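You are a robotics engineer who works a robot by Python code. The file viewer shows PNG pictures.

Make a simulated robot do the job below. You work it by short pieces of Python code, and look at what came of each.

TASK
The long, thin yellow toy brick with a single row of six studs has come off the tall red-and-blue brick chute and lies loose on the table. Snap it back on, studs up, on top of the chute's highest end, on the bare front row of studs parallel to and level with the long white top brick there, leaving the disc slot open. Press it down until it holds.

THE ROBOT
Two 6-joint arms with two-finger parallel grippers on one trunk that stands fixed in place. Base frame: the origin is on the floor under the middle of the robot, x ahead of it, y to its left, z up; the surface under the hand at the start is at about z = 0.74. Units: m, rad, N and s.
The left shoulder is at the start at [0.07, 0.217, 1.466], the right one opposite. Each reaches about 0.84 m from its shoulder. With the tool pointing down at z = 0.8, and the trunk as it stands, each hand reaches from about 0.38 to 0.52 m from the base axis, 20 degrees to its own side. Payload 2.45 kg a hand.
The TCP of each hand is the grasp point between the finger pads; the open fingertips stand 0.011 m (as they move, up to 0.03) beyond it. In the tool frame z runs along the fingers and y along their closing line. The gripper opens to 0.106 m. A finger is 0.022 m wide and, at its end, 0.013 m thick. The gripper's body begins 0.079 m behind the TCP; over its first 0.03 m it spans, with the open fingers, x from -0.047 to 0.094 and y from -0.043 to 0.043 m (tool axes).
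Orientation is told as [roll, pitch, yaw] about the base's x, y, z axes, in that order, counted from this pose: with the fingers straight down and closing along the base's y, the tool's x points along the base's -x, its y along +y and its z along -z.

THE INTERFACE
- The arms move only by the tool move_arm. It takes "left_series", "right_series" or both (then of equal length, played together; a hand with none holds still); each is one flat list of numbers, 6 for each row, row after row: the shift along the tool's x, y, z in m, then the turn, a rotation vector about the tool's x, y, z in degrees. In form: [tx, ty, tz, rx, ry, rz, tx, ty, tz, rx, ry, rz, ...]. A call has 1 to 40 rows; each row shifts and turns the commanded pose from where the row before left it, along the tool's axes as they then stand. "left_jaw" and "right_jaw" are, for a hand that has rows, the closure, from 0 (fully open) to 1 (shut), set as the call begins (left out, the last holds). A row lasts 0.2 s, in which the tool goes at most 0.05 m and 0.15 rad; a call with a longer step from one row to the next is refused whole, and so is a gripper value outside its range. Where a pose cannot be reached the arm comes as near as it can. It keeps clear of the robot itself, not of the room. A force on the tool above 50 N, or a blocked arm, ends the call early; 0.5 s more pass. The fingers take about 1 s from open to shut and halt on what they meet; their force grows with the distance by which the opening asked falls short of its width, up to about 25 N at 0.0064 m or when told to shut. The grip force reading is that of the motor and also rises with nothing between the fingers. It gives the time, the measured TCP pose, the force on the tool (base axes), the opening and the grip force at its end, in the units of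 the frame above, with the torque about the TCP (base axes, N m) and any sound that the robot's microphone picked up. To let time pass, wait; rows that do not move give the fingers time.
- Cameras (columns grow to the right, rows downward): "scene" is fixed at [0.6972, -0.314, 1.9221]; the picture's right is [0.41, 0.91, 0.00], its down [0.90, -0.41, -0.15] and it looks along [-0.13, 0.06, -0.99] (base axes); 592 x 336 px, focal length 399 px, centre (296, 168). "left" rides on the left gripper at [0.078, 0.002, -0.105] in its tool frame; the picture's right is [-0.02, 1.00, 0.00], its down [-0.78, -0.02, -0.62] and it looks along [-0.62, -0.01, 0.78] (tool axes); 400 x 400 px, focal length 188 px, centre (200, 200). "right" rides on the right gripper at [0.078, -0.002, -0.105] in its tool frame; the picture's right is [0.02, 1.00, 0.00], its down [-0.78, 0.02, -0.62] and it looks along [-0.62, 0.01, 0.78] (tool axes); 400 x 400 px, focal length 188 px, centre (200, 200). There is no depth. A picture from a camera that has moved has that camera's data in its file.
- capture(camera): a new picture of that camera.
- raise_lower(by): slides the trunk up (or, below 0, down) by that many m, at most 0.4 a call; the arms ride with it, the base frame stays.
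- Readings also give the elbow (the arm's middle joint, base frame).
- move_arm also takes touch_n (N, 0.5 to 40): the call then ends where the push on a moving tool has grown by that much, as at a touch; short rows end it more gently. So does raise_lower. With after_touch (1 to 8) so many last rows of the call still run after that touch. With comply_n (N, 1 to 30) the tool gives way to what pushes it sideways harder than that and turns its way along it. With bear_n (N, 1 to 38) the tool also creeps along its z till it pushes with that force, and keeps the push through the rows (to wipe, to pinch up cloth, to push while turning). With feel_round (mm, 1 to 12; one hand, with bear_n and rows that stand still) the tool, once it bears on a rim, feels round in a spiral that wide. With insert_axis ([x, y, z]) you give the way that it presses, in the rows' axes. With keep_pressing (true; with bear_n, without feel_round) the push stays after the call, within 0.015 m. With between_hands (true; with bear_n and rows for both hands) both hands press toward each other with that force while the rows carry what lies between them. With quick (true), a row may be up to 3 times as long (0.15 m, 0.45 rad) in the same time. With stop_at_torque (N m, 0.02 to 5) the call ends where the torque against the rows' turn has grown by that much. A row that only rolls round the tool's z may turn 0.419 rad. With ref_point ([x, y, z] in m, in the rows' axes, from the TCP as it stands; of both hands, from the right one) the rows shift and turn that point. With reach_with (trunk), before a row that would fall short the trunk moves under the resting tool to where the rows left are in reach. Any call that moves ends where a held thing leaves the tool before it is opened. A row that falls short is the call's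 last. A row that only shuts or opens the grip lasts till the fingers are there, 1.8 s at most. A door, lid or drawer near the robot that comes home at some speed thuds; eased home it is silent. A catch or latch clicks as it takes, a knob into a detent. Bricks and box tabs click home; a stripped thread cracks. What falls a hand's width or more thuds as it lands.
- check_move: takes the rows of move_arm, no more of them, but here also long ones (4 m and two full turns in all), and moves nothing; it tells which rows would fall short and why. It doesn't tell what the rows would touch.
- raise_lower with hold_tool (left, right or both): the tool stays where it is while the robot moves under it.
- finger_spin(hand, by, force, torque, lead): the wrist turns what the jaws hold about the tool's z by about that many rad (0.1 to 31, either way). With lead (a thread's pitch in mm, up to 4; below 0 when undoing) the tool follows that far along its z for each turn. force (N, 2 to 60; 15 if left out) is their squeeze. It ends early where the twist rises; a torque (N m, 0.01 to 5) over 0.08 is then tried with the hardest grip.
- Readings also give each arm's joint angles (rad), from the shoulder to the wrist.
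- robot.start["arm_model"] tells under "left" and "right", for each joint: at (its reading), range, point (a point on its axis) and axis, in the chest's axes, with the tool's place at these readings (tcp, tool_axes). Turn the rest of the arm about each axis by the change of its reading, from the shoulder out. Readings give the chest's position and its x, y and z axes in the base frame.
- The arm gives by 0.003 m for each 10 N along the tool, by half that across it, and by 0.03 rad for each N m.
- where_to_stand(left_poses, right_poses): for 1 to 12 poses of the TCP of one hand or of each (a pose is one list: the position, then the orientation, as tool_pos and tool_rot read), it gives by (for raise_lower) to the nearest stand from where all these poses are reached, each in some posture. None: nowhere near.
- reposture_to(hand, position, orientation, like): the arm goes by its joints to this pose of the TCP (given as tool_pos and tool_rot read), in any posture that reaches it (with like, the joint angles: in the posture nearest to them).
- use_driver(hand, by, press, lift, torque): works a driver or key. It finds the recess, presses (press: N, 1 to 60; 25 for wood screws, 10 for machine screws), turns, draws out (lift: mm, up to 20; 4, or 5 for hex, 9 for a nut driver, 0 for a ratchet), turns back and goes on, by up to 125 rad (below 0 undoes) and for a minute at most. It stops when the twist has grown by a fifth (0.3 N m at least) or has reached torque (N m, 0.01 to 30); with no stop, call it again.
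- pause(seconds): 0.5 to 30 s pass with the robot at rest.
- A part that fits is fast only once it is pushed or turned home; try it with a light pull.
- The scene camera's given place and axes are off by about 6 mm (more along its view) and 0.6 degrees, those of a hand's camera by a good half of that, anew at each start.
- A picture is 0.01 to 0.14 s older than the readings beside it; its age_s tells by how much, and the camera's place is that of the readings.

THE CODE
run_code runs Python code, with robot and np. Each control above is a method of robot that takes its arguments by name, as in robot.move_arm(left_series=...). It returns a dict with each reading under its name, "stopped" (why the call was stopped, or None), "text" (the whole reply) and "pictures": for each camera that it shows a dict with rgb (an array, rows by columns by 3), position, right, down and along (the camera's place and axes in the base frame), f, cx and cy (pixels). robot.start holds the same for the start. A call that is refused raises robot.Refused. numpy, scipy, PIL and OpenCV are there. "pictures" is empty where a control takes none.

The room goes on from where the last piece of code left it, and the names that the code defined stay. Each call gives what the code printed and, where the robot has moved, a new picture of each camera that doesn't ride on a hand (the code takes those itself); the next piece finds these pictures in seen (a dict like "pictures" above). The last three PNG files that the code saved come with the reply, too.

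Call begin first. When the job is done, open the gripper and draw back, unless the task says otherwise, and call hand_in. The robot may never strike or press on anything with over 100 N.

Request:
begin()

```text
The code runs in /workdir/runs/start0.
time_s: 0.0
left_tool_pos: [0.4237, 0.2166, 1.0043]
left_tool_rot: [0.001, 0.001, -0.001]
left_contact_force: [0.1, 0.6, 0.2]
left_ft_torque: [0.0, 0.01, -0.04]
left_grip_width: 0.106
left_grip_force: 0.1
left_joint angles: [0.007, 0.002, 0.0, 1.822, 0.002, -1.829, 0.0]
left_elbow: [0.1024, 0.2184, 1.1662]
right_tool_pos: [0.343, -0.4973, 1.0188]
right_tool_rot: [0.001, 0.001, -0.004]
right_contact_force: [0.9, 0.3, -0.9]
right_ft_torque: [0.0, 0.03, 0.0]
right_grip_width: 0.106
right_grip_force: 0.0
right_joint angles: [-0.607, 1.456, 0.0, 1.71, 1.36, -0.986, 0.171]
right_elbow: [0.0747, -0.5109, 1.4202]
trunk travel left (down, up): [-0.938, 0.002]
chest position: [0.0021, -0.0022, 1.4644]
chest axes: [[1.0, 0.0, -0.0019], [0.0, 1.0, 0.0013], [0.0019, -0.0013, 1.0]]
at 0 s; pictures: scene
```

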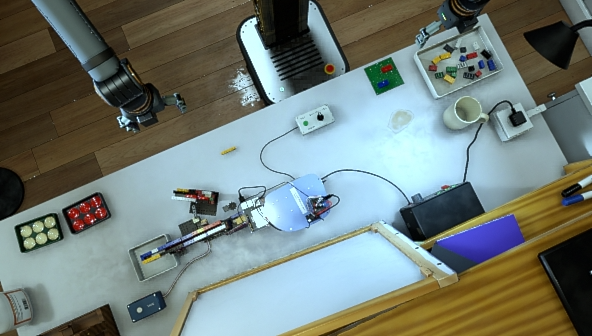

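```python
from PIL import Image
import json
print(robot.start.keys())
print(robot.start['arm_model'])
def save(p,name,s=1,crop=None):
    im=Image.fromarray(np.asarray(p['rgb']).astype('uint8'))
    if crop: im=im.crop(crop)
    im=im.resize((int(im.width*s),int(im.height*s)),Image.LANCZOS)
    im.save(name)
sc=robot.capture(camera='scene')['pictures']['scene']
print({k:v for k,v in sc.items() if k!='rgb'})
save(sc,'s.png',4,(100,110,360,320))
l=robot.capture(camera='left')['pictures']['left']
r=robot.capture(camera='right')['pictures']['right']
save(l,'l.png',2);save(r,'r.png',2)
print({k:v for k,v in r.items() if k!='rgb'})
```

```text
dict_keys(['stopped', 'text', 'time_s', 'left_tool_pos', 'left_tool_rot', 'left_contact_force', 'left_ft_torque', 'left_grip_width', 'left_grip_force', 'left_joint angles', 'left_elbow', 'right_tool_pos', 'right_tool_rot', 'right_contact_force', 'right_ft_torque', 'right_grip_width', 'right_grip_force', 'right_joint angles', 'right_elbow', 'trunk travel left (down, up)', 'chest position', 'chest axes', 'pictures', 'arm_model'])
{'left': {'at': [0.00698, 0.0014, 0.0, 1.8223, 0.00175, -1.82823, 0.00035], 'range': [[-1.15192, 2.96706], [-0.40143, 2.56563], [0.0, 0.0], [0.03491, 2.51327], [-2.86234, 2.86234], [-2.00713, 0.95993], [-3.00197, 3.00197]], 'point': [[0.0672, 0.1496, 0.0004], [0.0672, 0.2186, 0.0003], [0.068, 0.2186, -0.089], [0.0994, 0.2186, -0.297], [0.2067, 0.2186, -0.2991], [0.4185, 0.2186, -0.2426], [0.4187, 0.2185, -0.2976]], 'axis': [[0.0, -1.0, 0.0013], [1.0, 0.0, 0.0088], [0.0, 0.0, 0.0], [0.0, -1.0, -0.0001], [-0.9663, 0.0, -0.2574], [-0.0004, -1.0, 0.0016], [-0.0028, 0.0016, 1.0]], 'slides': [False, False, False, False, False, False, False], 'tcp': [0.4192, 0.2183, -0.4596], 'tool_axes': [[-1.0, 0.0, -0.0028], [0.0, 1.0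, -0.0016], [0.0028, -0.0016, -1.0]]}, 'right': {'at': [-0.60737, 1.45473, 0.0, 1.71095, 1.35891, -0.98576, 0.17139], 'range': [[-1.15192, 2.96706], [-0.40143, 2.56563], [0.0, 0.0], [0.03491, 2.51327], [-2.86234, 2.86234], [-2.00713, 0.95993], [-3.00197, 3.00197]], 'point': [[0.0672, -0.1457, 0.0008], [0.0672, -0.2148, 0.0009], [0.0613, -0.3035, -0.0075], [0.0719, -0.5104, -0.0439], [0.1583, -0.5253, -0.1058], [0.3388, -0.495, -0.2265], [0.339, -0.4952, -0.2815]], 'axis': [[0.0, -1.0, 0.0013], [-0.8222, 0.0007, 0.5692], [0.0, 0.0, 0.0], [0.5653, -0.1147, 0.8169], [0.8234, 0.1381, -0.5505], [0.1674, -0.9859, 0.0032], [0.0026, -0.0028, -1.0]], 'slides': [False, False, False, False, False, False, False], 'tcp': [0.3394, -0.4956, -0.4435], 'tool_axes': [[-1.0, 0.0031, -0.0026], [0.0031, 1.0, -0.0028], [0.0026, -0.0028, -1.0]]}}
{'position': array([ 0.6972, -0.314 ,  1.9221]), 'right': array([0.4136, 0.9105, 0.    ]), 'down': array([ 0.9008, -0.4092, -0.1451]), 'along': array([-0.1321,  0.06  , -0.9894]), 'f': 399.1, 'cx': 296.0, 'cy': 168.0, 'age_s': 0.056}
{'position': array([ 0.2654, -0.5001,  1.1234]), 'right': array([-0.0189,  0.9998,  0.0025]), 'down': array([0.7847, 0.0134, 0.6197]), 'along': array([ 0.6195,  0.0137, -0.7849]), 'f': 187.6, 'cx': 200.0, 'cy': 200.0, 'age_s': 0.039}
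at 0 s; pictures: s.png, l.png, r.png
```

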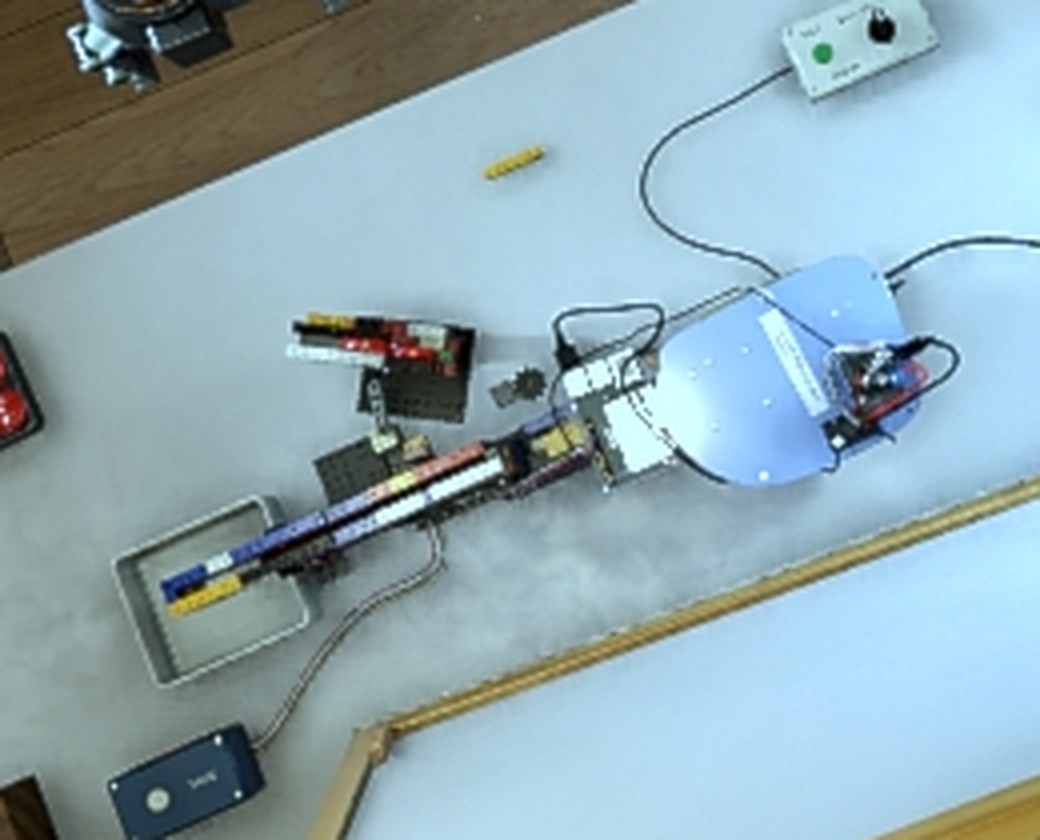

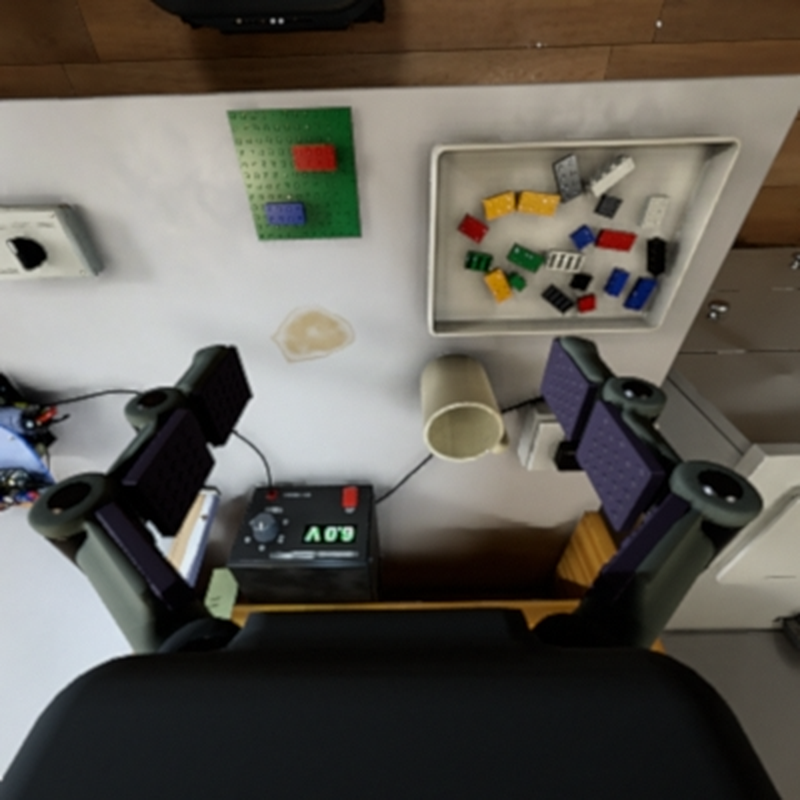

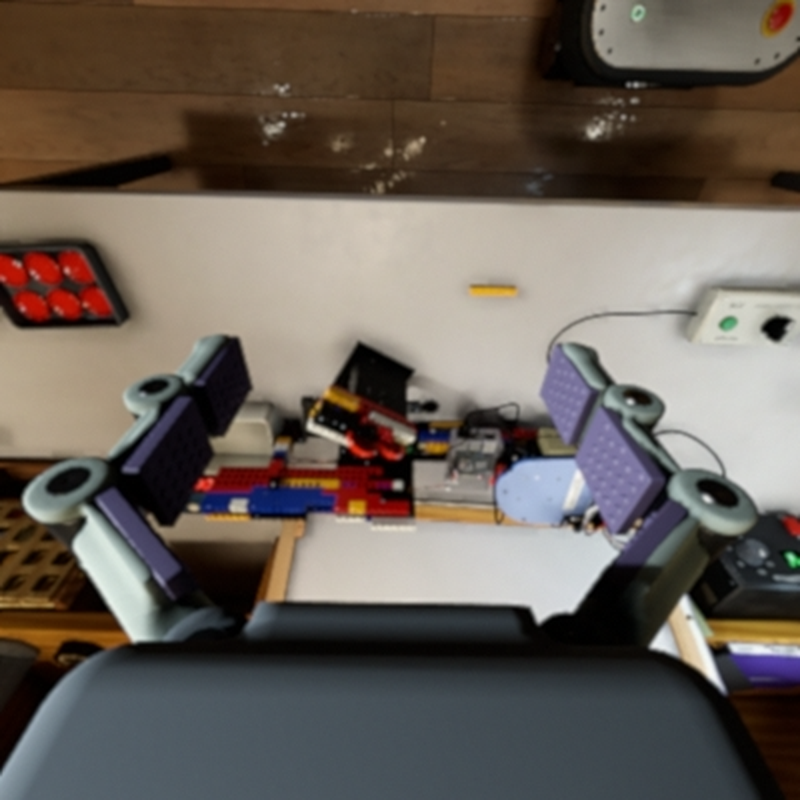

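```python
from scipy.spatial.transform import Rotation as Ro
R0=np.array([[-1,0,0],[0,1,0],[0,0,-1.]])
def rpy2R(rpy): return Ro.from_euler('xyz',rpy).as_matrix()@R0
def R2rpy(R): return Ro.from_matrix(R@R0.T).as_euler('xyz')
def ray(p,u,v):
    d=np.array(p['along'])+np.array(p['right'])*(u-p['cx'])/p['f']+np.array(p['down'])*(v-p['cy'])/p['f']
    return np.array(p['position']),d/np.linalg.norm(d)
def onz(p,u,v,z):
    o,d=ray(p,u,v); return o+d*(z-o[2])/d[2]
def proj(p,X):
    d=np.asarray(X)-np.array(p['position'])
    w=d@np.array(p['along'])
    return np.stack([p['cx']+p['f']*(d@np.array(p['right']))/w,p['cy']+p['f']*(d@np.array(p['down']))/w],-1)
def tri(obs):
    A=np.zeros((3,3));b=np.zeros(3)
    for p,u,v in obs:
        o,d=ray(p,u,v);M=np.eye(3)-np.outer(d,d);A+=M;b+=M@o
    X=np.linalg.solve(A,b)
    return X,[np.round(proj(p,X)-[u,v],1) for p,u,v in obs]
np.set_printoptions(precision=4,suppress=True)
print('brick',onz(sc,228.5,150.5,0.745),onz(r,246.5,145.5,0.745),tri([(sc,228.5,150.5),(r,246.5,145.5)]))
print('white small',tri([(sc,100+290/4,110+352/4),(r,310/2,428/2)]))
print('yellow end',tri([(sc,100+170/4,110+608/4),(r,207/2,518/2)]))
print('white end',tri([(sc,100+505/4,110+465/4),(r,415/2,527/2)]))
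for nm,(u,v) in dict(wb1=(378,226),wb2=(195,292),disc=(300,200),tray=(152,258),blackbase=(207,205)).items(): print(nm,[onz(sc,u,v,z) for z in (0.74,0.9,1.05)])
im=Image.fromarray(r['rgb']).crop((80,160,320,290)).rotate(180).resize((1200,650),Image.LANCZOS);im.save('r.png')
```

```text
brick [ 0.408  -0.4051  0.745 ] [ 0.4172 -0.399   0.745 ] (array([ 0.4114, -0.4035,  0.76  ]), [array([ 0.1, -0.1]), array([-0.2,  0.1])])
white small (array([ 0.4958, -0.5773,  0.8741]), [array([ 0.4, -0.2]), array([-0.7,  0.1])])
yellow end (array([ 0.618 , -0.7026,  0.8859]), [array([ 1.1, -0.2]), array([-1.4,  0.1])])
white end (array([ 0.6228, -0.4763,  0.8909]), [array([-0.1,  0.1]), array([ 0.1, -0. ])])
wb1 [array([ 0.7952, -0.0945,  0.74  ]), array([ 0.782 , -0.1242,  0.9   ]), array([ 0.7695, -0.1521,  1.05  ])]
wb2 [array([ 0.7465, -0.654 ,  0.74  ]), array([ 0.7398, -0.608 ,  0.9   ]), array([ 0.7335, -0.5649,  1.05  ])]
disc [array([ 0.6314, -0.2711,  0.74  ]), array([ 0.6403, -0.2769,  0.9   ]), array([ 0.6486, -0.2824,  1.05  ])]
tray [array([ 0.6068, -0.7313,  0.74  ]), array([ 0.619 , -0.6748,  0.9   ]), array([ 0.6305, -0.6218,  1.05  ])]
blackbase [array([ 0.5312, -0.5273,  0.74  ]), array([ 0.5537, -0.4985,  0.9   ]), array([ 0.5747, -0.4714,  1.05  ])]
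at 0 s; pictures: r.png
```

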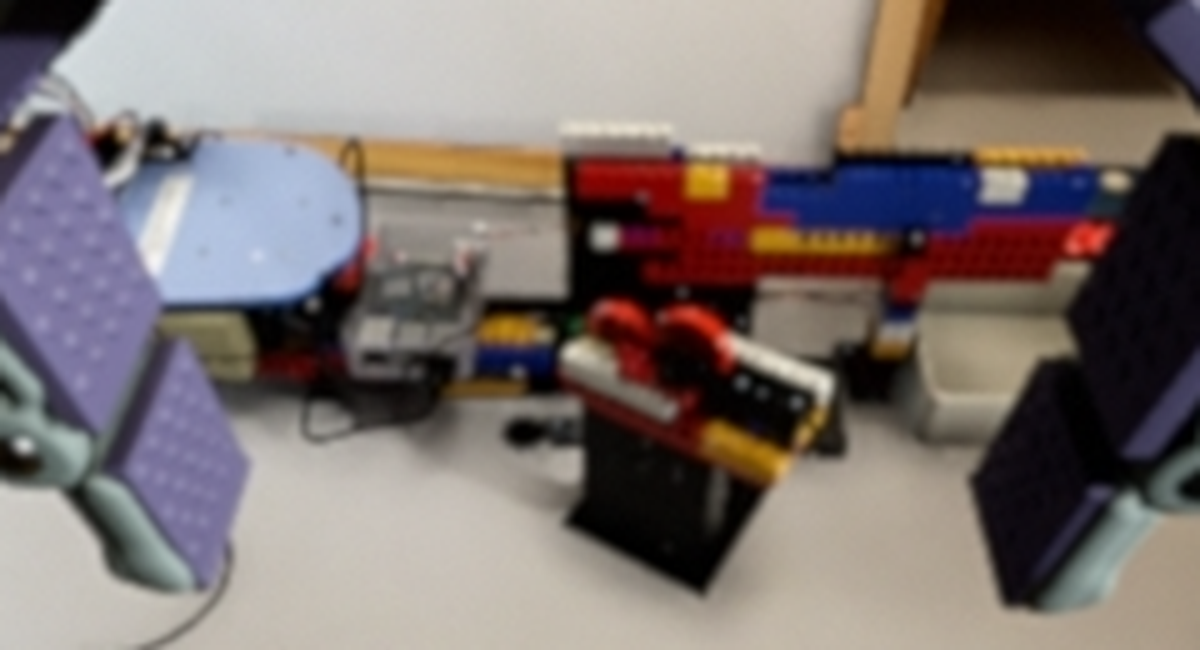

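```python
for P in ([[0.412,-0.402,0.75,0,0,0]],[[0.61,-0.5,0.89,0,0,0]],[[0.412,-0.402,0.75,0,0,0],[0.61,-0.5,0.89,0,0,0],[0.61,-0.5,0.97,0,0,0],[0.412,-0.402,0.97,0,0,0]],[[0.412,-0.402,0.75,0,0,1.57],[0.61,-0.5,0.89,0,0,1.57]],[[0.412,-0.402,0.75,0,0,-1.57],[0.61,-0.5,0.89,0,0,-1.57]]):
    try: print(robot.where_to_stand(right_poses=P)['text'])
    except Exception as e: print(e)
save(sc,'s.png',2.5)
```

```text
by: -0.2
by: None
by: None
by: None
by: None
at 0 s; pictures: scene, s.png
```

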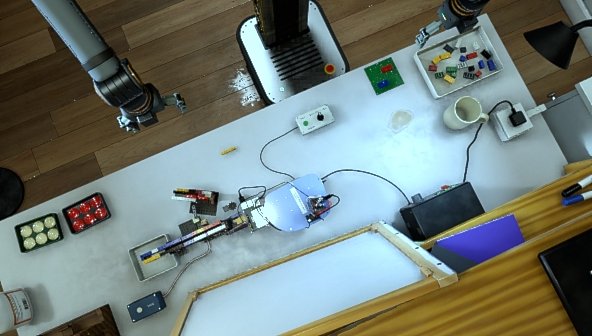

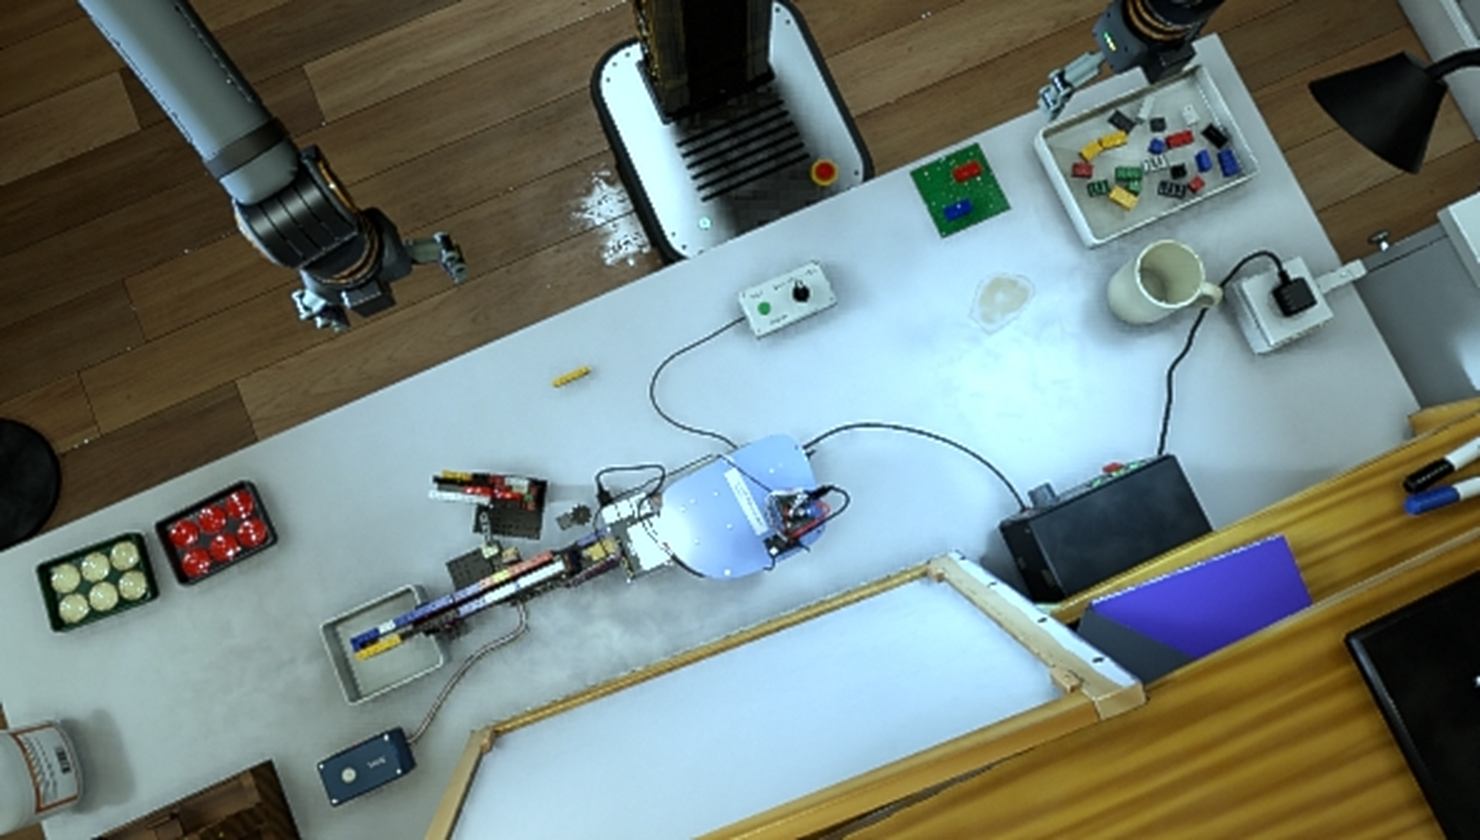

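```python
for x,y in ((0.59,-0.5),(0.6,-0.5),(0.61,-0.5),(0.61,-0.51)):
  for pitch in (0,-0.1,-0.2,-0.3,-0.4,-0.5,-0.7):
    print(x,y,pitch,robot.where_to_stand(right_poses=[[x,y,0.89,0,pitch,0]])['text'])
print(rpy2R([0,-0.3,0]))
am=robot.start['arm_model']['right']
def fk(q,chest,am=am):
    Rr=np.eye(3);t=np.zeros(3);pts=[]
    for i in range(7):
        a=np.array(am['axis'][i]);p=np.array(am['point'][i])
        pts.append(Rr@p+t+chest)
        if np.linalg.norm(a)<.5: continue
        Ri=Ro.from_rotvec(a/np.linalg.norm(a)*(q[i]-am['at'][i])).as_matrix()
        t=t+Rr@(p-Ri@p);Rr=Rr@Ri
    return Rr@np.array(am['tcp'])+t+chest,Rr@np.array(am['tool_axes']).T,pts
print(fk(robot.start['right_joint angles'],np.array(robot.start['chest position'])))
```

```text
0.59 -0.5 0 by: None
0.59 -0.5 -0.1 by: -0.3
0.59 -0.5 -0.2 by: -0.3
0.59 -0.5 -0.3 by: -0.3
0.59 -0.5 -0.4 by: -0.3
0.59 -0.5 -0.5 by: -0.4
0.59 -0.5 -0.7 by: -0.3
0.6 -0.5 0 by: None
0.6 -0.5 -0.1 by: -0.3
0.6 -0.5 -0.2 by: -0.3
0.6 -0.5 -0.3 by: -0.3
0.6 -0.5 -0.4 by: -0.3
0.6 -0.5 -0.5 by: -0.4
0.6 -0.5 -0.7 by: -0.3
0.61 -0.5 0 by: None
0.61 -0.5 -0.1 by: None
0.61 -0.5 -0.2 by: -0.3
0.61 -0.5 -0.3 by: -0.3
0.61 -0.5 -0.4 by: -0.3
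0.61 -0.5 -0.5 by: -0.4
0.61 -0.5 -0.7 by: -0.3
0.61 -0.51 0 by: None
0.61 -0.51 -0.1 by: None
0.61 -0.51 -0.2 by: -0.3
0.61 -0.51 -0.3 by: -0.3
0.61 -0.51 -0.4 by: -0.3
0.61 -0.51 -0.5 by: -0.4
0.61 -0.51 -0.7 by: -0.4
[[-0.9553  0.      0.2955]
 [ 0.      1.      0.    ]
 [-0.2955  0.     -0.9553]]
(array([ 0.3418, -0.4983,  1.0213]), array([[-1.    ,  0.0034,  0.0025],
       [ 0.0034,  1.    , -0.0035],
       [-0.0025, -0.0035, -1.    ]]), [array([ 0.0693, -0.1479,  1.4652]), array([ 0.0693, -0.217 ,  1.4653]), array([ 0.0635, -0.3057,  1.457 ]), array([ 0.0742, -0.5126,  1.4208]), array([ 0.1606, -0.5276,  1.359 ]), array([ 0.3412, -0.4975,  1.2383]), array([ 0.3414, -0.4978,  1.1833])])
at 0 s; pictures: scene
```

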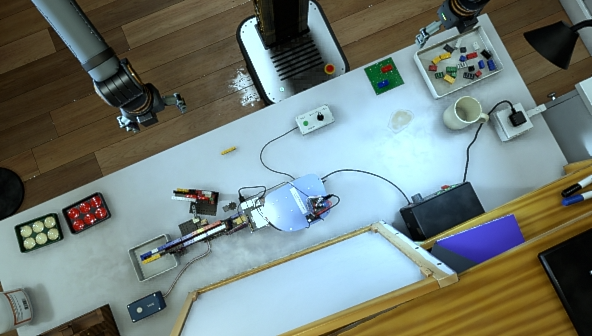

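```python
S=dict(robot.start)
def upd(res,show=True):
    for k,v in res.items():
        if k not in('pictures',): S[k]=v
    if show:
        print('t',res.get('time_s'),'stop',res.get('stopped'),'pos',res.get('right_tool_pos'),'rot',res.get('right_tool_rot'),'F',res.get('right_contact_force'),'T',res.get('right_ft_torque'),'w',res.get('right_grip_width'),'gf',res.get('right_grip_force'),{k:v for k,v in res.items() if 'sound' in k or 'hear' in k})
    return res
def pose(h='right'): return np.array(S[h+'_tool_pos']),rpy2R(S[h+'_tool_rot'])
def rows_to(p0,Ra,p1,Rb,step=0.03,astep=0.1,n=None):
    rv=Ro.from_matrix(Ra.T@Rb).as_rotvec()
    if n is None: n=int(max(1,np.ceil(np.linalg.norm(p1-p0)/step),np.ceil(np.linalg.norm(rv)/astep)))
    out=[];Rc=Ra.copy();dR=Ro.from_rotvec(rv/n).as_matrix()
    for i in range(n):
        out+=list(Rc.T@((p1-p0)/n))+list(np.degrees(rv/n));Rc=Rc@dR
    return [float(x) for x in out]
def go(p,rpy=None,h='right',jaw=None,step=0.03,astep=0.1,check=False,show=True,**kw):
    p0,Ra=pose(h)
    Rb=Ra if rpy is None else (rpy if np.ndim(rpy)==2 else rpy2R(rpy))
    rows=rows_to(p0,Ra,np.array(p,float),Rb,step,astep)
    a={h+'_series':rows}
    if check: 
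        res=robot.check_move(**a);print(res['text']);return res
    if jaw is not None: a[h+'_jaw']=jaw
    return upd(robot.move_arm(**a,**kw),show)
go([0.40,0.15,1.06],[0,-0.6,0],h='left',check=True)
res=go([0.40,0.15,1.06],[0,-0.6,0],h='left')
print(res['text'])
```

```text
left hand would fall short: row 4, 5, 6, 7 (row 4: the arm would meet the robot's body; short by 0.012 m and 0.087 rad; no clear posture reaches the last pose from here; it does with the tool turned by [-0.209, 0.0, -0.14] rad about the base axes; with reach_with the robot looks for a place from which the rows are in reach)
t 1.6 stop None pos [0.343, -0.4971, 1.0191] rot [0.001, 0.001, -0.004] F [0.6, 0.4, -0.6] T [0.0, -0.04, -0.03] w 0.106 gf 0.0 {}
time_s: 1.6
left_tool_pos: [0.4129, 0.1859, 1.0283]
left_tool_rot: [0.001, -0.258, -0.004]
left_contact_force: [0.0, 0.2, 0.4]
left_ft_torque: [0.0, 0.02, 0.0]
left_grip_width: 0.106
left_grip_force: 0.0
left_joint angles: [-0.206, -0.178, 0.0, 2.079, -0.161, -1.606, -0.089]
left_elbow: [0.0389, 0.1637, 1.1736]
left hand out of reach, approached as far as the arm can: row 4 (row 4: the arm would meet the robot's body; short by 0.013 m and 0.087 rad)
right_tool_pos: [0.343, -0.4971, 1.0191]
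right_tool_rot: [0.001, 0.001, -0.004]
right_contact_force: [0.6, 0.4, -0.6]
right_ft_torque: [0.0, -0.04, -0.03]
right_grip_width: 0.106
right_grip_force: 0.0
right_joint angles: [-0.602, 1.45, 0.0, 1.71, 1.358, -0.993, 0.169]
right_elbow: [0.0746, -0.5113, 1.4188]
left joints allow a turn about the tool's z of: [2.793, -2.967]
trunk travel left (down, up): [-0.938, 0.002]
chest position: [0.0019, -0.0022, 1.4644]
chest axes: [[1.0, 0.0, -0.0017], [0.0, 1.0, 0.0013], [0.0017, -0.0013, 1.0]]
at 2 s; pictures: scene
```

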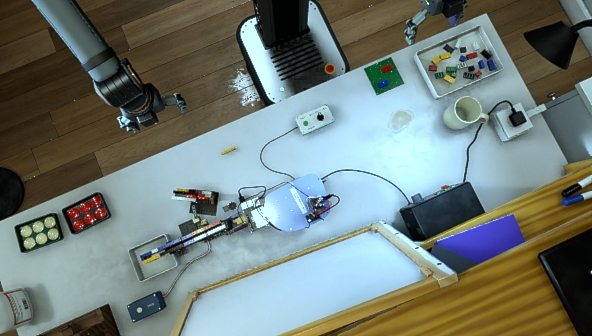

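```python
for p,rp in (([0.42,0.22,1.03],[0,-0.26,0]),([0.42,0.22,1.30],[0,-0.6,0]),([0.43,0.2,1.30],[0,-0.5,0]),([0.42,0.2,1.30],[0,0,0]),([0.42,0.1,1.30],[0,-0.3,0]),([0.42,0.12,1.30],[0,-0.6,0])):
    print(p,rp);go(p,rp,h='left',check=True)
print(robot.where_to_stand(left_poses=[[0.4129, 0.1859, 1.0283,0,-0.258,0]],right_poses=[[0.61,-0.5,0.89,0,-0.35,0],[0.412,-0.402,0.75,0,-0.35,0]])['text'])
```

```text
[0.42, 0.22, 1.03] [0, -0.26, 0]
every row is in reach
[0.42, 0.22, 1.3] [0, -0.6, 0]
left hand would fall short: row 1, 2, 3 (row 1: the arm would meet the robot's body; short by 0.02 m and 0.017 rad; no clear posture reaches the last pose from here; it does with the tool turned by [-0.157, 0.192, -0.105] rad about the base axes; with reach_with the robot looks for a place from which the rows are in reach)
[0.43, 0.2, 1.3] [0, -0.5, 0]
left hand would fall short: row 1, 2, 3, 4, 6, 7, 8, 9 (row 1: the arm would meet the robot's body; short by 0.026 m and 0.017 rad; no clear posture reaches the last pose from here; it does with the tool turned by [-0.227, 0.0, -0.122] rad about the base axes; with reach_with the robot looks for a place from which the rows are in reach)
[0.42, 0.2, 1.3] [0, 0, 0]
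left hand would fall short: row 1, 2, 3, 7, 8, 9, 10 (row 1: the arm would meet the robot's body; short by 0.021 m and 0.017 rad; no clear posture reaches the last pose from here; it does with the tool turned by [-0.524, 0.0, 0.0] rad about the base axes; with reach_with the robot looks for a place from which the rows are in reach)
[0.42, 0.1, 1.3] [0, -0.3, 0]
left hand would fall short: row 1, 2, 3, 4, 5, 6, 7, 8, 9, 10 (row 1: the arm would meet the robot's body; short by 0.029 m and 0.0 rad; no clear posture reaches the last pose from here; with reach_with the robot looks for a place from which the rows are in reach)
[0.42, 0.12, 1.3] [0, -0.6, 0]
left hand would fall short: row 1, 2, 3, 4, 5, 6, 7, 8, 9, 10 (row 1: the arm would meet the robot's body; short by 0.029 m and 0.035 rad; no clear posture reaches the last pose from here; with reach_with the robot looks for a place from which the rows are in reach)
by: None
at 2 s; pictures: scene
```

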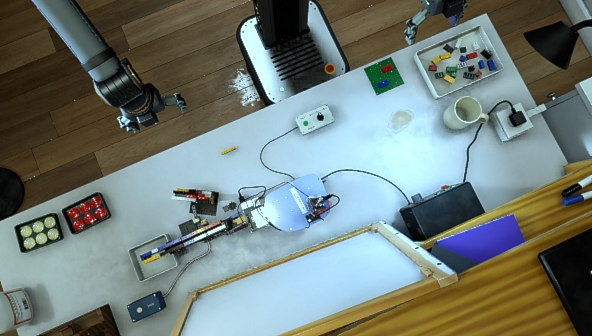

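```python
def path_rows(wps,h='right',step=0.03,astep=0.1):
    p0,Ra=pose(h);rows=[]
    for p,rp in wps:
        Rb=rp if np.ndim(rp)==2 else rpy2R(rp)
        rows+=rows_to(p0,Ra,np.array(p,float),Rb,step,astep);p0=np.array(p,float);Ra=Rb
    return rows
w0=([0.42,0.24,1.03],[0,-0.26,0])
for p,rp in (([0.42,0.24,1.30],[0,-0.6,0]),([0.42,0.26,1.30],[0,-0.6,0]),([0.40,0.28,1.30],[0,-0.6,0]),([0.36,0.35,1.30],[0,-0.6,0]),([0.30,0.45,1.30],[0,-0.3,0]),([0.30,0.45,1.30],[0,0,0])):
    print(p,rp,robot.check_move(left_series=path_rows([w0,(p,rp)],'left'))['text'])
upd(robot.move_arm(left_series=path_rows([w0],'left')),False)
l=robot.capture(camera='left')['pictures']['left']
Image.fromarray(l['rgb']).rotate(180).resize((800,800),Image.LANCZOS).save('l.png')
```

```text
[0.42, 0.24, 1.3] [0, -0.6, 0] left hand would fall short: row 10, 11, 12 (row 10: joint 3 at its end (1 is at the shoulder); short by 0.014 m and 0.017 rad; no clear posture reaches the last pose from here; it does with the tool turned by [-0.157, 0.192, -0.105] rad about the base axes; with reach_with the robot looks for a place from which the rows are in reach)
[0.42, 0.26, 1.3] [0, -0.6, 0] left hand would fall short: row 10, 11, 12 (row 10: joint 3 at its end (1 is at the shoulder); short by 0.01 m and 0.017 rad; the last pose is in reach with the trunk moved by -0.1 m; with reach_with the robot looks for a place from which the rows are in reach)
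[0.4, 0.28, 1.3] [0, -0.6, 0] left hand would fall short: row 9, 10, 11, 12 (row 9: joint 3 at its end (1 is at the shoulder); short by 0.009 m and 0.017 rad; the last pose is in reach with the trunk moved by -0.15 m; with reach_with the robot looks for a place from which the rows are in reach)
[0.36, 0.35, 1.3] [0, -0.6, 0] left hand would fall short: row 7, 8, 9, 10, 11, 12 (row 7: the arm can't take that pose from this posture; short by 0.017 m and 0.017 rad; the last pose is in reach with the trunk moved by -0.25 m; with reach_with the robot looks for a place from which the rows are in reach)
[0.3, 0.45, 1.3] [0, -0.3, 0] left hand would fall short: row 7, 8, 9, 10, 11, 12, 13, 14, 15 (row 7: the arm can't take that pose from this posture; short by 0.016 m and 0.0 rad; the last pose is in reach with the trunk moved by -0.3 m; with reach_with the robot looks for a place from which the rows are in reach)
[0.3, 0.45, 1.3] [0, 0, 0] left hand would fall short: row 8, 9, 10, 11, 12, 13, 14, 15 (row 8: the arm can't take that pose from this posture; short by 0.024 m and 0.017 rad; the last pose is in reach with the trunk moved by -0.3 m; with reach_with the robot looks for a place from which the rows are in reach)
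at 3 s; pictures: scene, l.png
```

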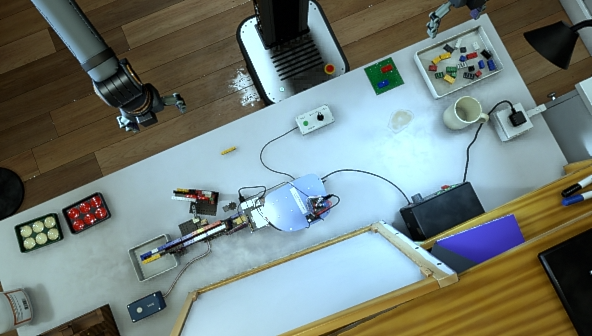

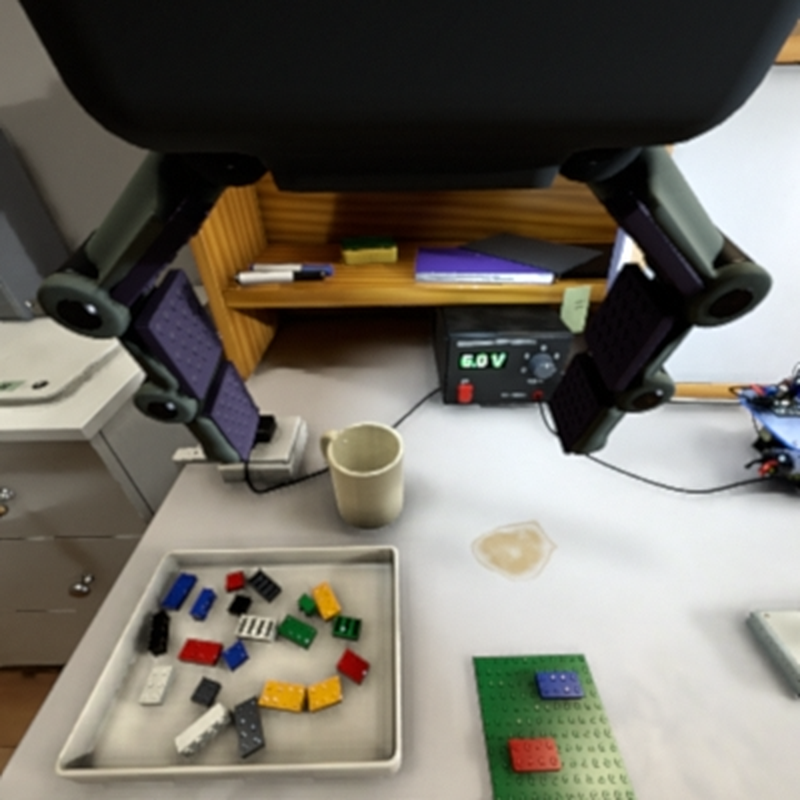

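```python
res=upd(robot.raise_lower(by=-0.2,hold_tool='both'));print(res['text'])
```

```text
t 3.5 stop None pos [0.3428, -0.4995, 1.0187] rot [0.003, 0.001, -0.004] F [0.7, 0.9, 0.1] T [0.03, -0.03, -0.01] w 0.106 gf 0.1 {}
time_s: 3.5
left_tool_pos: [0.4188, 0.2403, 1.0308]
left_tool_rot: [0.003, -0.257, 0.007]
left_contact_force: [0.1, 0.5, 1.3]
left_ft_torque: [0.01, 0.01, 0.03]
left_grip_width: 0.106
left_grip_force: 0.1
left_joint angles: [-0.182, 0.152, 0.0, 2.07, 0.136, -1.625, 0.079]
left_elbow: [0.047, 0.2644, 1.1702]
right_tool_pos: [0.3428, -0.4995, 1.0187]
right_tool_rot: [0.003, 0.001, -0.004]
right_contact_force: [0.7, 0.9, 0.1]
right_ft_torque: [0.03, -0.03, -0.01]
right_grip_width: 0.106
right_grip_force: 0.1
right_joint angles: [-0.635, 1.494, 0.0, 1.712, 1.393, -0.955, 0.178]
right_elbow: [0.0784, -0.5124, 1.4277]
right hand out of reach, approached as far as the arm can: row 1
trunk travel left (down, up): [-0.936, 0.004]
chest position: [0.0018, -0.0024, 1.4644]
chest axes: [[1.0, 0.0, -0.0019], [0.0, 1.0, 0.0014], [0.0019, -0.0014, 1.0]]
at 3 s; pictures: scene
```

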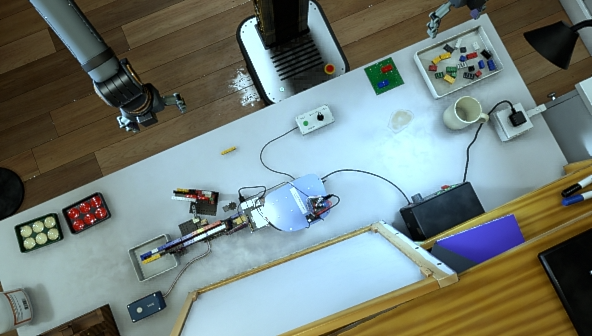

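```python
from scipy.optimize import least_squares
rng=np.array(am['range']);idx=[0,1,3,4,5,6]
def ik(p,rp,dz,q0=None):
    chest=np.array([0.002,-0.002,1.4644+dz]);Rt=rp if np.ndim(rp)==2 else rpy2R(rp)
    q0=np.array([0.3,0.7,0,1.3,0.7,-1.3,0.2]) if q0 is None else np.array(q0)
    def f(x):
        q=np.zeros(7);q[idx]=x;P,Rr,_=fk(q,chest)
        return np.r_[P-p,0.2*Ro.from_matrix(Rt.T@Rr).as_rotvec()]
    s=least_squares(f,np.clip(q0[idx],rng[idx,0]+.01,rng[idx,1]-.01),bounds=(rng[idx,0],rng[idx,1]))
    q=np.zeros(7);q[idx]=s.x
    return np.round(q,2),round(float(np.linalg.norm(s.fun)),4),np.round(fk(q,chest)[2][3],2)
for dz in (0,-0.15,-0.2,-0.25,-0.3,-0.35):
    print('dz',dz)
    for p in ([0.412,-0.402,0.75],[0.412,-0.402,0.85],[0.45,-0.40,1.0],[0.52,-0.45,1.0],[0.61,-0.5,0.95],[0.61,-0.5,0.89]):
        print('  ',p,*ik(np.array(p),[0,-0.35,0],dz))
```

```text
dz 0
   [0.412, -0.402, 0.75] [ 0.13  0.33  0.    0.65  0.69 -0.52 -0.55] 0.0 [ 0.13 -0.31  1.19]
   [0.412, -0.402, 0.85] [-0.18  0.47  0.    1.33  0.56 -0.84 -0.15] 0.0 [ 0.05 -0.35  1.2 ]
   [0.45, -0.4, 1.0] [-0.2   0.75  0.    1.75  0.69 -1.16  0.14] 0.0 [ 0.06 -0.42  1.25]
   [0.52, -0.45, 1.0] [ 0.12  0.65  0.    1.39  0.69 -1.2  -0.12] 0.0 [ 0.13 -0.4   1.23]
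   [0.61, -0.5, 0.95] [ 0.87  0.47  0.    0.19  0.55 -0.83 -0.64] 0.0044 [ 0.29 -0.35  1.32]
   [0.61, -0.5, 0.89] [ 0.77  0.43  0.    0.19  0.59 -0.66 -0.65] 0.0313 [ 0.28 -0.34  1.29]
dz -0.15
   [0.412, -0.402, 0.75] [-0.26  0.58  0.    1.54  0.59 -0.94 -0.02] 0.0 [ 0.04 -0.38  1.07]
   [0.412, -0.402, 0.85] [-0.39  0.92  0.    1.86  0.76 -1.03  0.27] 0.0 [ 0.03 -0.45  1.14]
   [0.45, -0.4, 1.0] [-0.35  1.57  0.    2.03  1.22 -0.97  0.57] 0.0045 [ 0.1  -0.51  1.31]
   [0.52, -0.45, 1.0] [ 0.16  0.94  0.    1.69  0.92 -1.45  0.1 ] 0.0 [ 0.13 -0.46  1.15]
   [0.61, -0.5, 0.95] [ 0.61  0.62  0.    1.03  0.61 -1.38 -0.31] 0.0 [ 0.23 -0.39  1.13]
   [0.61, -0.5, 0.89] [ 0.61  0.56  0.    0.85  0.58 -1.22 -0.38] 0.0 [ 0.24 -0.38  1.13]
dz -0.2
   [0.412, -0.402, 0.75] [-0.32  0.72  0.    1.71  0.66 -1.01  0.11] 0.0 [ 0.03 -0.41  1.04]
   [0.412, -0.402, 0.85] [-0.49  1.26  0.    1.99  0.92 -0.93  0.5 ] 0.0 [ 0.05 -0.5   1.17]
   [0.45, -0.4, 1.0] [-0.19  1.57  0.    2.05  1.31 -1.15  0.54] 0.0134 [ 0.1  -0.51  1.26]
   [0.52, -0.45, 1.0] [ 0.23  1.01  0.    1.73  1.   -1.54  0.14] 0.0 [ 0.13 -0.47  1.12]
   [0.61, -0.5, 0.95] [ 0.64  0.65  0.    1.12  0.63 -1.5  -0.27] 0.0 [ 0.23 -0.4   1.09]
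   [0.61, -0.5, 0.89] [ 0.6   0.61  0.    1.01  0.6  -1.36 -0.32] 0.0 [ 0.23 -0.39  1.08]
dz -0.25
   [0.412, -0.402, 0.75] [-0.39  0.92  0.    1.86  0.76 -1.03  0.27] 0.0 [ 0.03 -0.45  1.04]
   [0.412, -0.402, 0.85] [-0.52  1.57  0.    2.05  1.08 -0.87  0.67] 0.0147 [ 0.09 -0.51  1.2 ]
   [0.45, -0.4, 1.0] [-0.03  1.57  0.    2.06  1.4  -1.3   0.51] 0.0168 [ 0.1  -0.51  1.21]
   [0.52, -0.45, 1.0] [ 0.33  1.05  0.    1.75  1.06 -1.64  0.16] 0.0 [ 0.15 -0.48  1.09]
   [0.61, -0.5, 0.95] [ 0.7   0.68  0.    1.17  0.63 -1.61 -0.25] 0.0 [ 0.24 -0.4   1.06]
   [0.61, -0.5, 0.89] [ 0.63  0.65  0.    1.1   0.62 -1.48 -0.28] 0.0 [ 0.23 -0.4   1.04]
dz -0.3
   [0.412, -0.402, 0.75] [-0.49  1.26  0.    1.99  0.92 -0.93  0.5 ] 0.0 [ 0.05 -0.5   1.07]
   [0.412, -0.402, 0.85] [-0.36  1.57  0.    2.08  1.19 -1.07  0.63] 0.0294 [ 0.1  -0.51  1.16]
   [0.45, -0.4, 1.0] [ 0.13  1.57  0.    2.05  1.47 -1.43  0.49] 0.0151 [ 0.1  -0.51  1.17]
   [0.52, -0.45, 1.0] [ 0.47  1.04  0.    1.74  1.06 -1.78  0.15] 0.0 [ 0.16 -0.47  1.04]
   [0.61, -0.5, 0.95] [ 0.79  0.69  0.    1.2   0.62 -1.72 -0.24] 0.0 [ 0.25 -0.41  1.03]
   [0.61, -0.5, 0.89] [ 0.69  0.68  0.    1.17  0.63 -1.59 -0.25] 0.0 [ 0.24 -0.4   1.01]
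dz -0.35
   [0.412, -0.402, 0.75] [-0.52  1.57  0.    2.05  1.08 -0.87  0.67] 0.0147 [ 0.09 -0.51  1.1 ]
   [0.412, -0.402, 0.85] [-0.19  1.57  0.    2.1   1.3  -1.25  0.59] 0.0381 [ 0.1  -0.51  1.11]
   [0.45, -0.4, 1.0] [ 0.28  1.57  0.    2.04  1.54 -1.54  0.47] 0.0087 [ 0.1  -0.51  1.12]
   [0.52, -0.45, 1.0] [ 0.65  0.98  0.    1.71  1.02 -1.95  0.13] 0.0 [ 0.19 -0.46  1.  ]
   [0.61, -0.5, 0.95] [ 0.9   0.69  0.    1.19  0.59 -1.82 -0.25] 0.0 [ 0.27 -0.41  1.  ]
   [0.61, -0.5, 0.89] [ 0.77  0.69  0.    1.19  0.63 -1.7  -0.24] 0.0 [ 0.25 -0.41  0.97]
at 3 s; pictures: none, as the robot has not moved
```

```python
def cap(c='right'):
    res=robot.capture(camera=c);upd(res,False);p=res['pictures'][c]
    p=dict(p);p['tp']=np.array(S['right_tool_pos']);p['tr']=np.array(S['right_tool_rot']);return p
def show(p,name,crop=None,s=None):
    # rotated by 180 deg: displayed (a,b) -> u=crop[2]-a/s-0.5
    im=Image.fromarray(np.asarray(p['rgb']).astype('uint8'))
    if crop: im=im.crop(crop)
    if s is None: s=max(1,int(1000/max(im.size)))
    im=im.rotate(180).resize((int(im.width*s),int(im.height*s)),Image.BICUBIC);im.save(name)
res=go([0.40,-0.40,0.90],[0,-0.3,0],check=True)
if 'every row' in res['text']:
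    go([0.40,-0.40,0.90],[0,-0.3,0])
    res=upd(robot.raise_lower(by=-0.11,hold_tool='both'));print(res['text'])
    a1=cap();show(a1,'r.png',s=2.5)
```

```text
every row is in reach
t 6.0 stop None pos [0.4011, -0.3958, 0.9003] rot [-0.003, -0.3, 0.001] F [-0.8, -0.1, -0.1] T [-0.05, -0.03, -0.02] w 0.106 gf 0.0 {}
t 10.3 stop None pos [0.4006, -0.3969, 0.9024] rot [-0.001, -0.3, 0.001] F [-0.5, 0.0, -0.2] T [-0.01, -0.02, -0.01] w 0.106 gf 0.2 {}
time_s: 10.3
left_tool_pos: [0.4195, 0.2416, 1.0317]
left_tool_rot: [0.001, -0.257, 0.007]
left_contact_force: [0.5, 0.2, 1.0]
left_ft_torque: [0.02, -0.01, -0.02]
left_grip_width: 0.106
left_grip_force: 0.0
left_joint angles: [-0.096, 0.199, 0.0, 2.213, 0.192, -1.845, 0.129]
left_elbow: [0.0693, 0.2753, 1.1054]
right_tool_pos: [0.4006, -0.3969, 0.9024]
right_tool_rot: [-0.001, -0.3, 0.001]
right_contact_force: [-0.5, 0.0, -0.2]
right_ft_torque: [-0.01, -0.02, -0.01]
right_grip_width: 0.106
right_grip_force: 0.2
right_joint angles: [-0.367, 0.806, 0.0, 1.817, 0.693, -1.082, 0.201]
right_elbow: [0.0248, -0.4304, 1.1919]
right hand out of reach, approached as far as the arm can: row 1
trunk travel left (down, up): [-0.869, 0.071]
chest position: [0.0009, -0.0008, 1.3956]
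chest axes: [[1.0, 0.0, -0.0017], [0.0, 1.0, 0.0007], [0.0017, -0.0007, 1.0]]
at 10 s; pictures: scene, r.png
```

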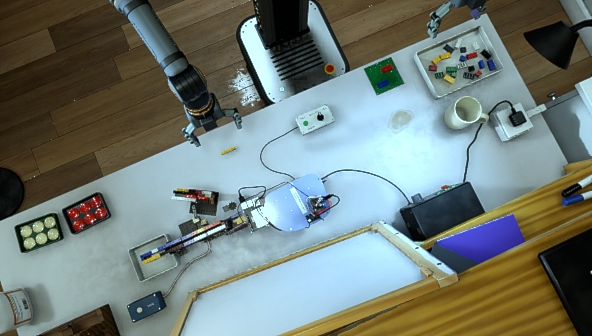

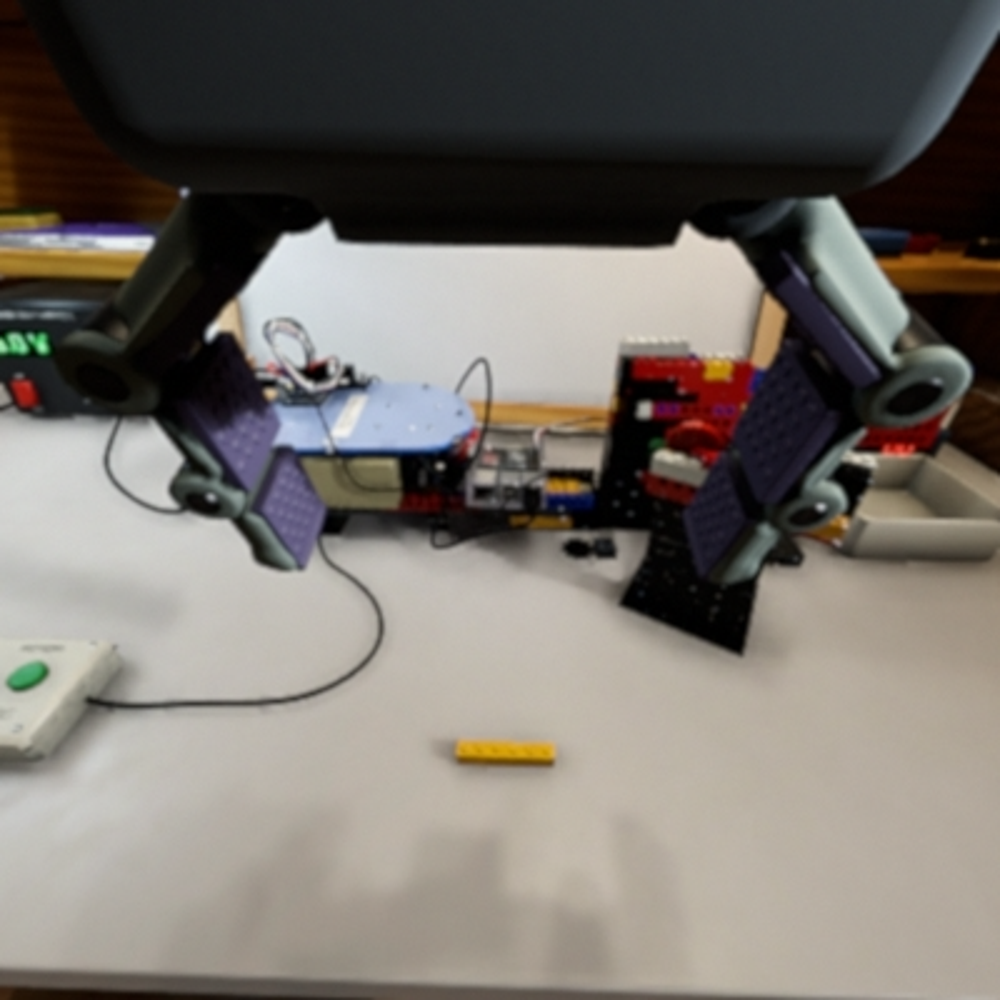

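```python
rows=path_rows([([0.46,-0.40,1.0],[0,-0.3,0]),([0.53,-0.46,1.06],[0,-0.3,0])])
res=robot.check_move(right_series=rows);print(res['text'])
if 'every row' in res['text']:
    upd(robot.move_arm(right_series=rows))
    res=upd(robot.raise_lower(by=-0.08));print(res['text'])
    a2=cap();show(a2,'r.png',s=2.5)
```

```text
every row is in reach
t 12.6 stop None pos [0.529, -0.4587, 1.059] rot [-0.001, -0.298, 0.001] F [0.0, -0.8, 0.7] T [0.01, -0.01, 0.0] w 0.106 gf 0.0 {}
t 14.1 stop None pos [0.5275, -0.4603, 0.9809] rot [-0.003, -0.3, 0.002] F [0.6, 0.3, 0.6] T [0.0, 0.01, 0.01] w 0.106 gf 0.0 {}
time_s: 14.1
left_tool_pos: [0.419, 0.2396, 0.9513]
left_tool_rot: [0.001, -0.259, 0.007]
left_contact_force: [0.0, -0.7, 1.0]
left_ft_torque: [-0.02, -0.02, 0.02]
left_grip_width: 0.106
left_grip_force: 0.0
left_joint angles: [-0.098, 0.199, 0.0, 2.217, 0.194, -1.847, 0.131]
left_elbow: [0.0704, 0.2767, 1.0254]
right_tool_pos: [0.5275, -0.4603, 0.9809]
right_tool_rot: [-0.003, -0.3, 0.002]
right_contact_force: [0.6, 0.3, 0.6]
right_ft_torque: [0.0, 0.01, 0.01]
right_grip_width: 0.106
right_grip_force: 0.0
right_joint angles: [0.227, 0.85, 0.0, 1.59, 0.845, -1.508, 0.012]
right_elbow: [0.1421, -0.4399, 1.1315]
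trunk travel left (down, up): [-0.789, 0.151]
chest position: [0.0024, -0.0007, 1.3159]
chest axes: [[1.0, 0.0, -0.0024], [0.0, 1.0, 0.0009], [0.0024, -0.0009, 1.0]]
at 14 s; pictures: scene, r.png
```

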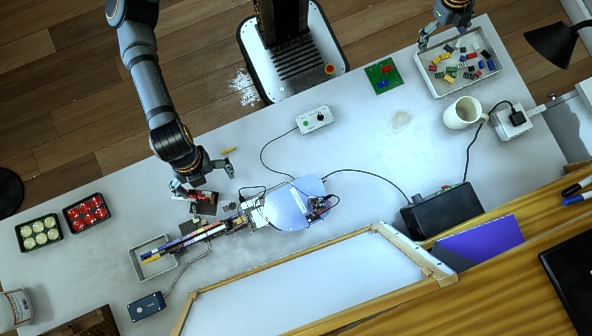

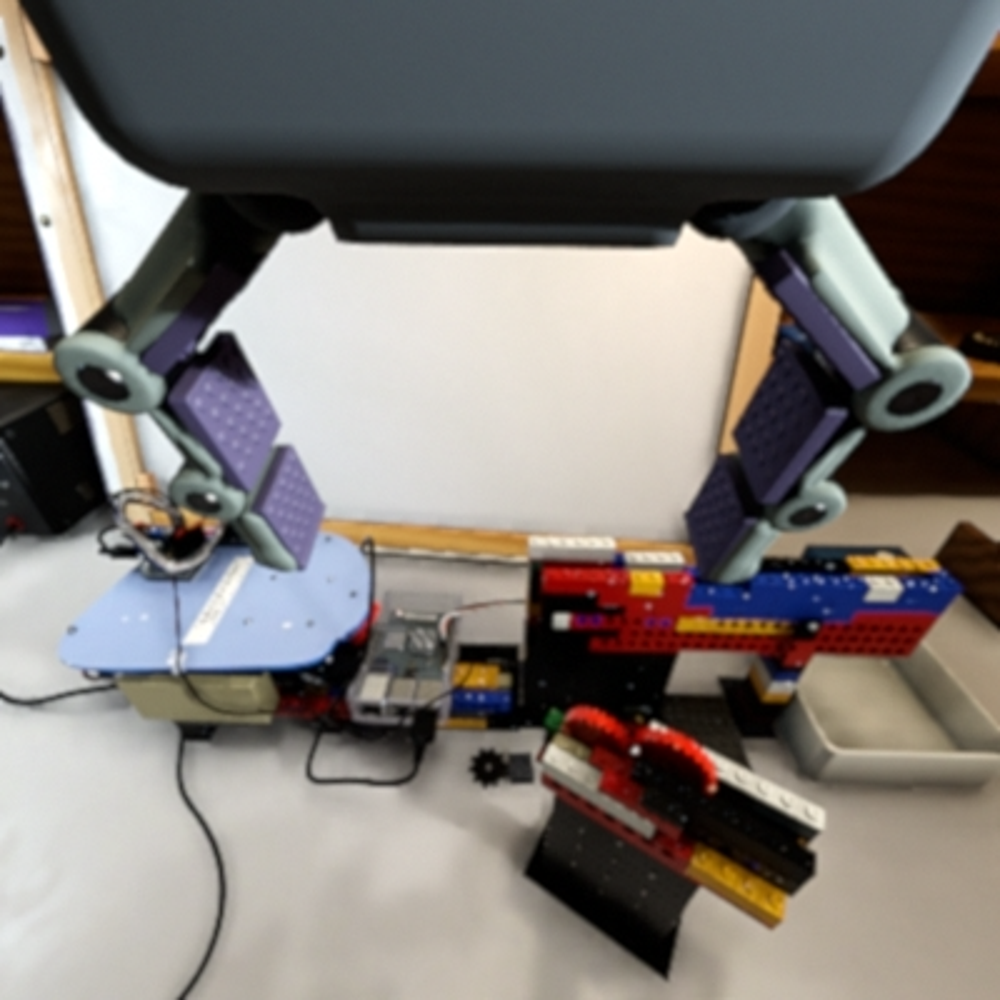

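```python
go([0.60,-0.50,0.94],[0,-0.3,0])
a3=cap();show(a3,'r.png',s=2.5);show(a3,'r2.png',crop=(130,110,270,220),s=8)
```

```text
t 15.5 stop None pos [0.6017, -0.4982, 0.9376] rot [0.0, -0.299, 0.001] F [0.1, -0.3, 0.3] T [0.0, -0.01, 0.0] w 0.106 gf 0.1 {}
at 15 s; pictures: scene, r.png, r2.png
```

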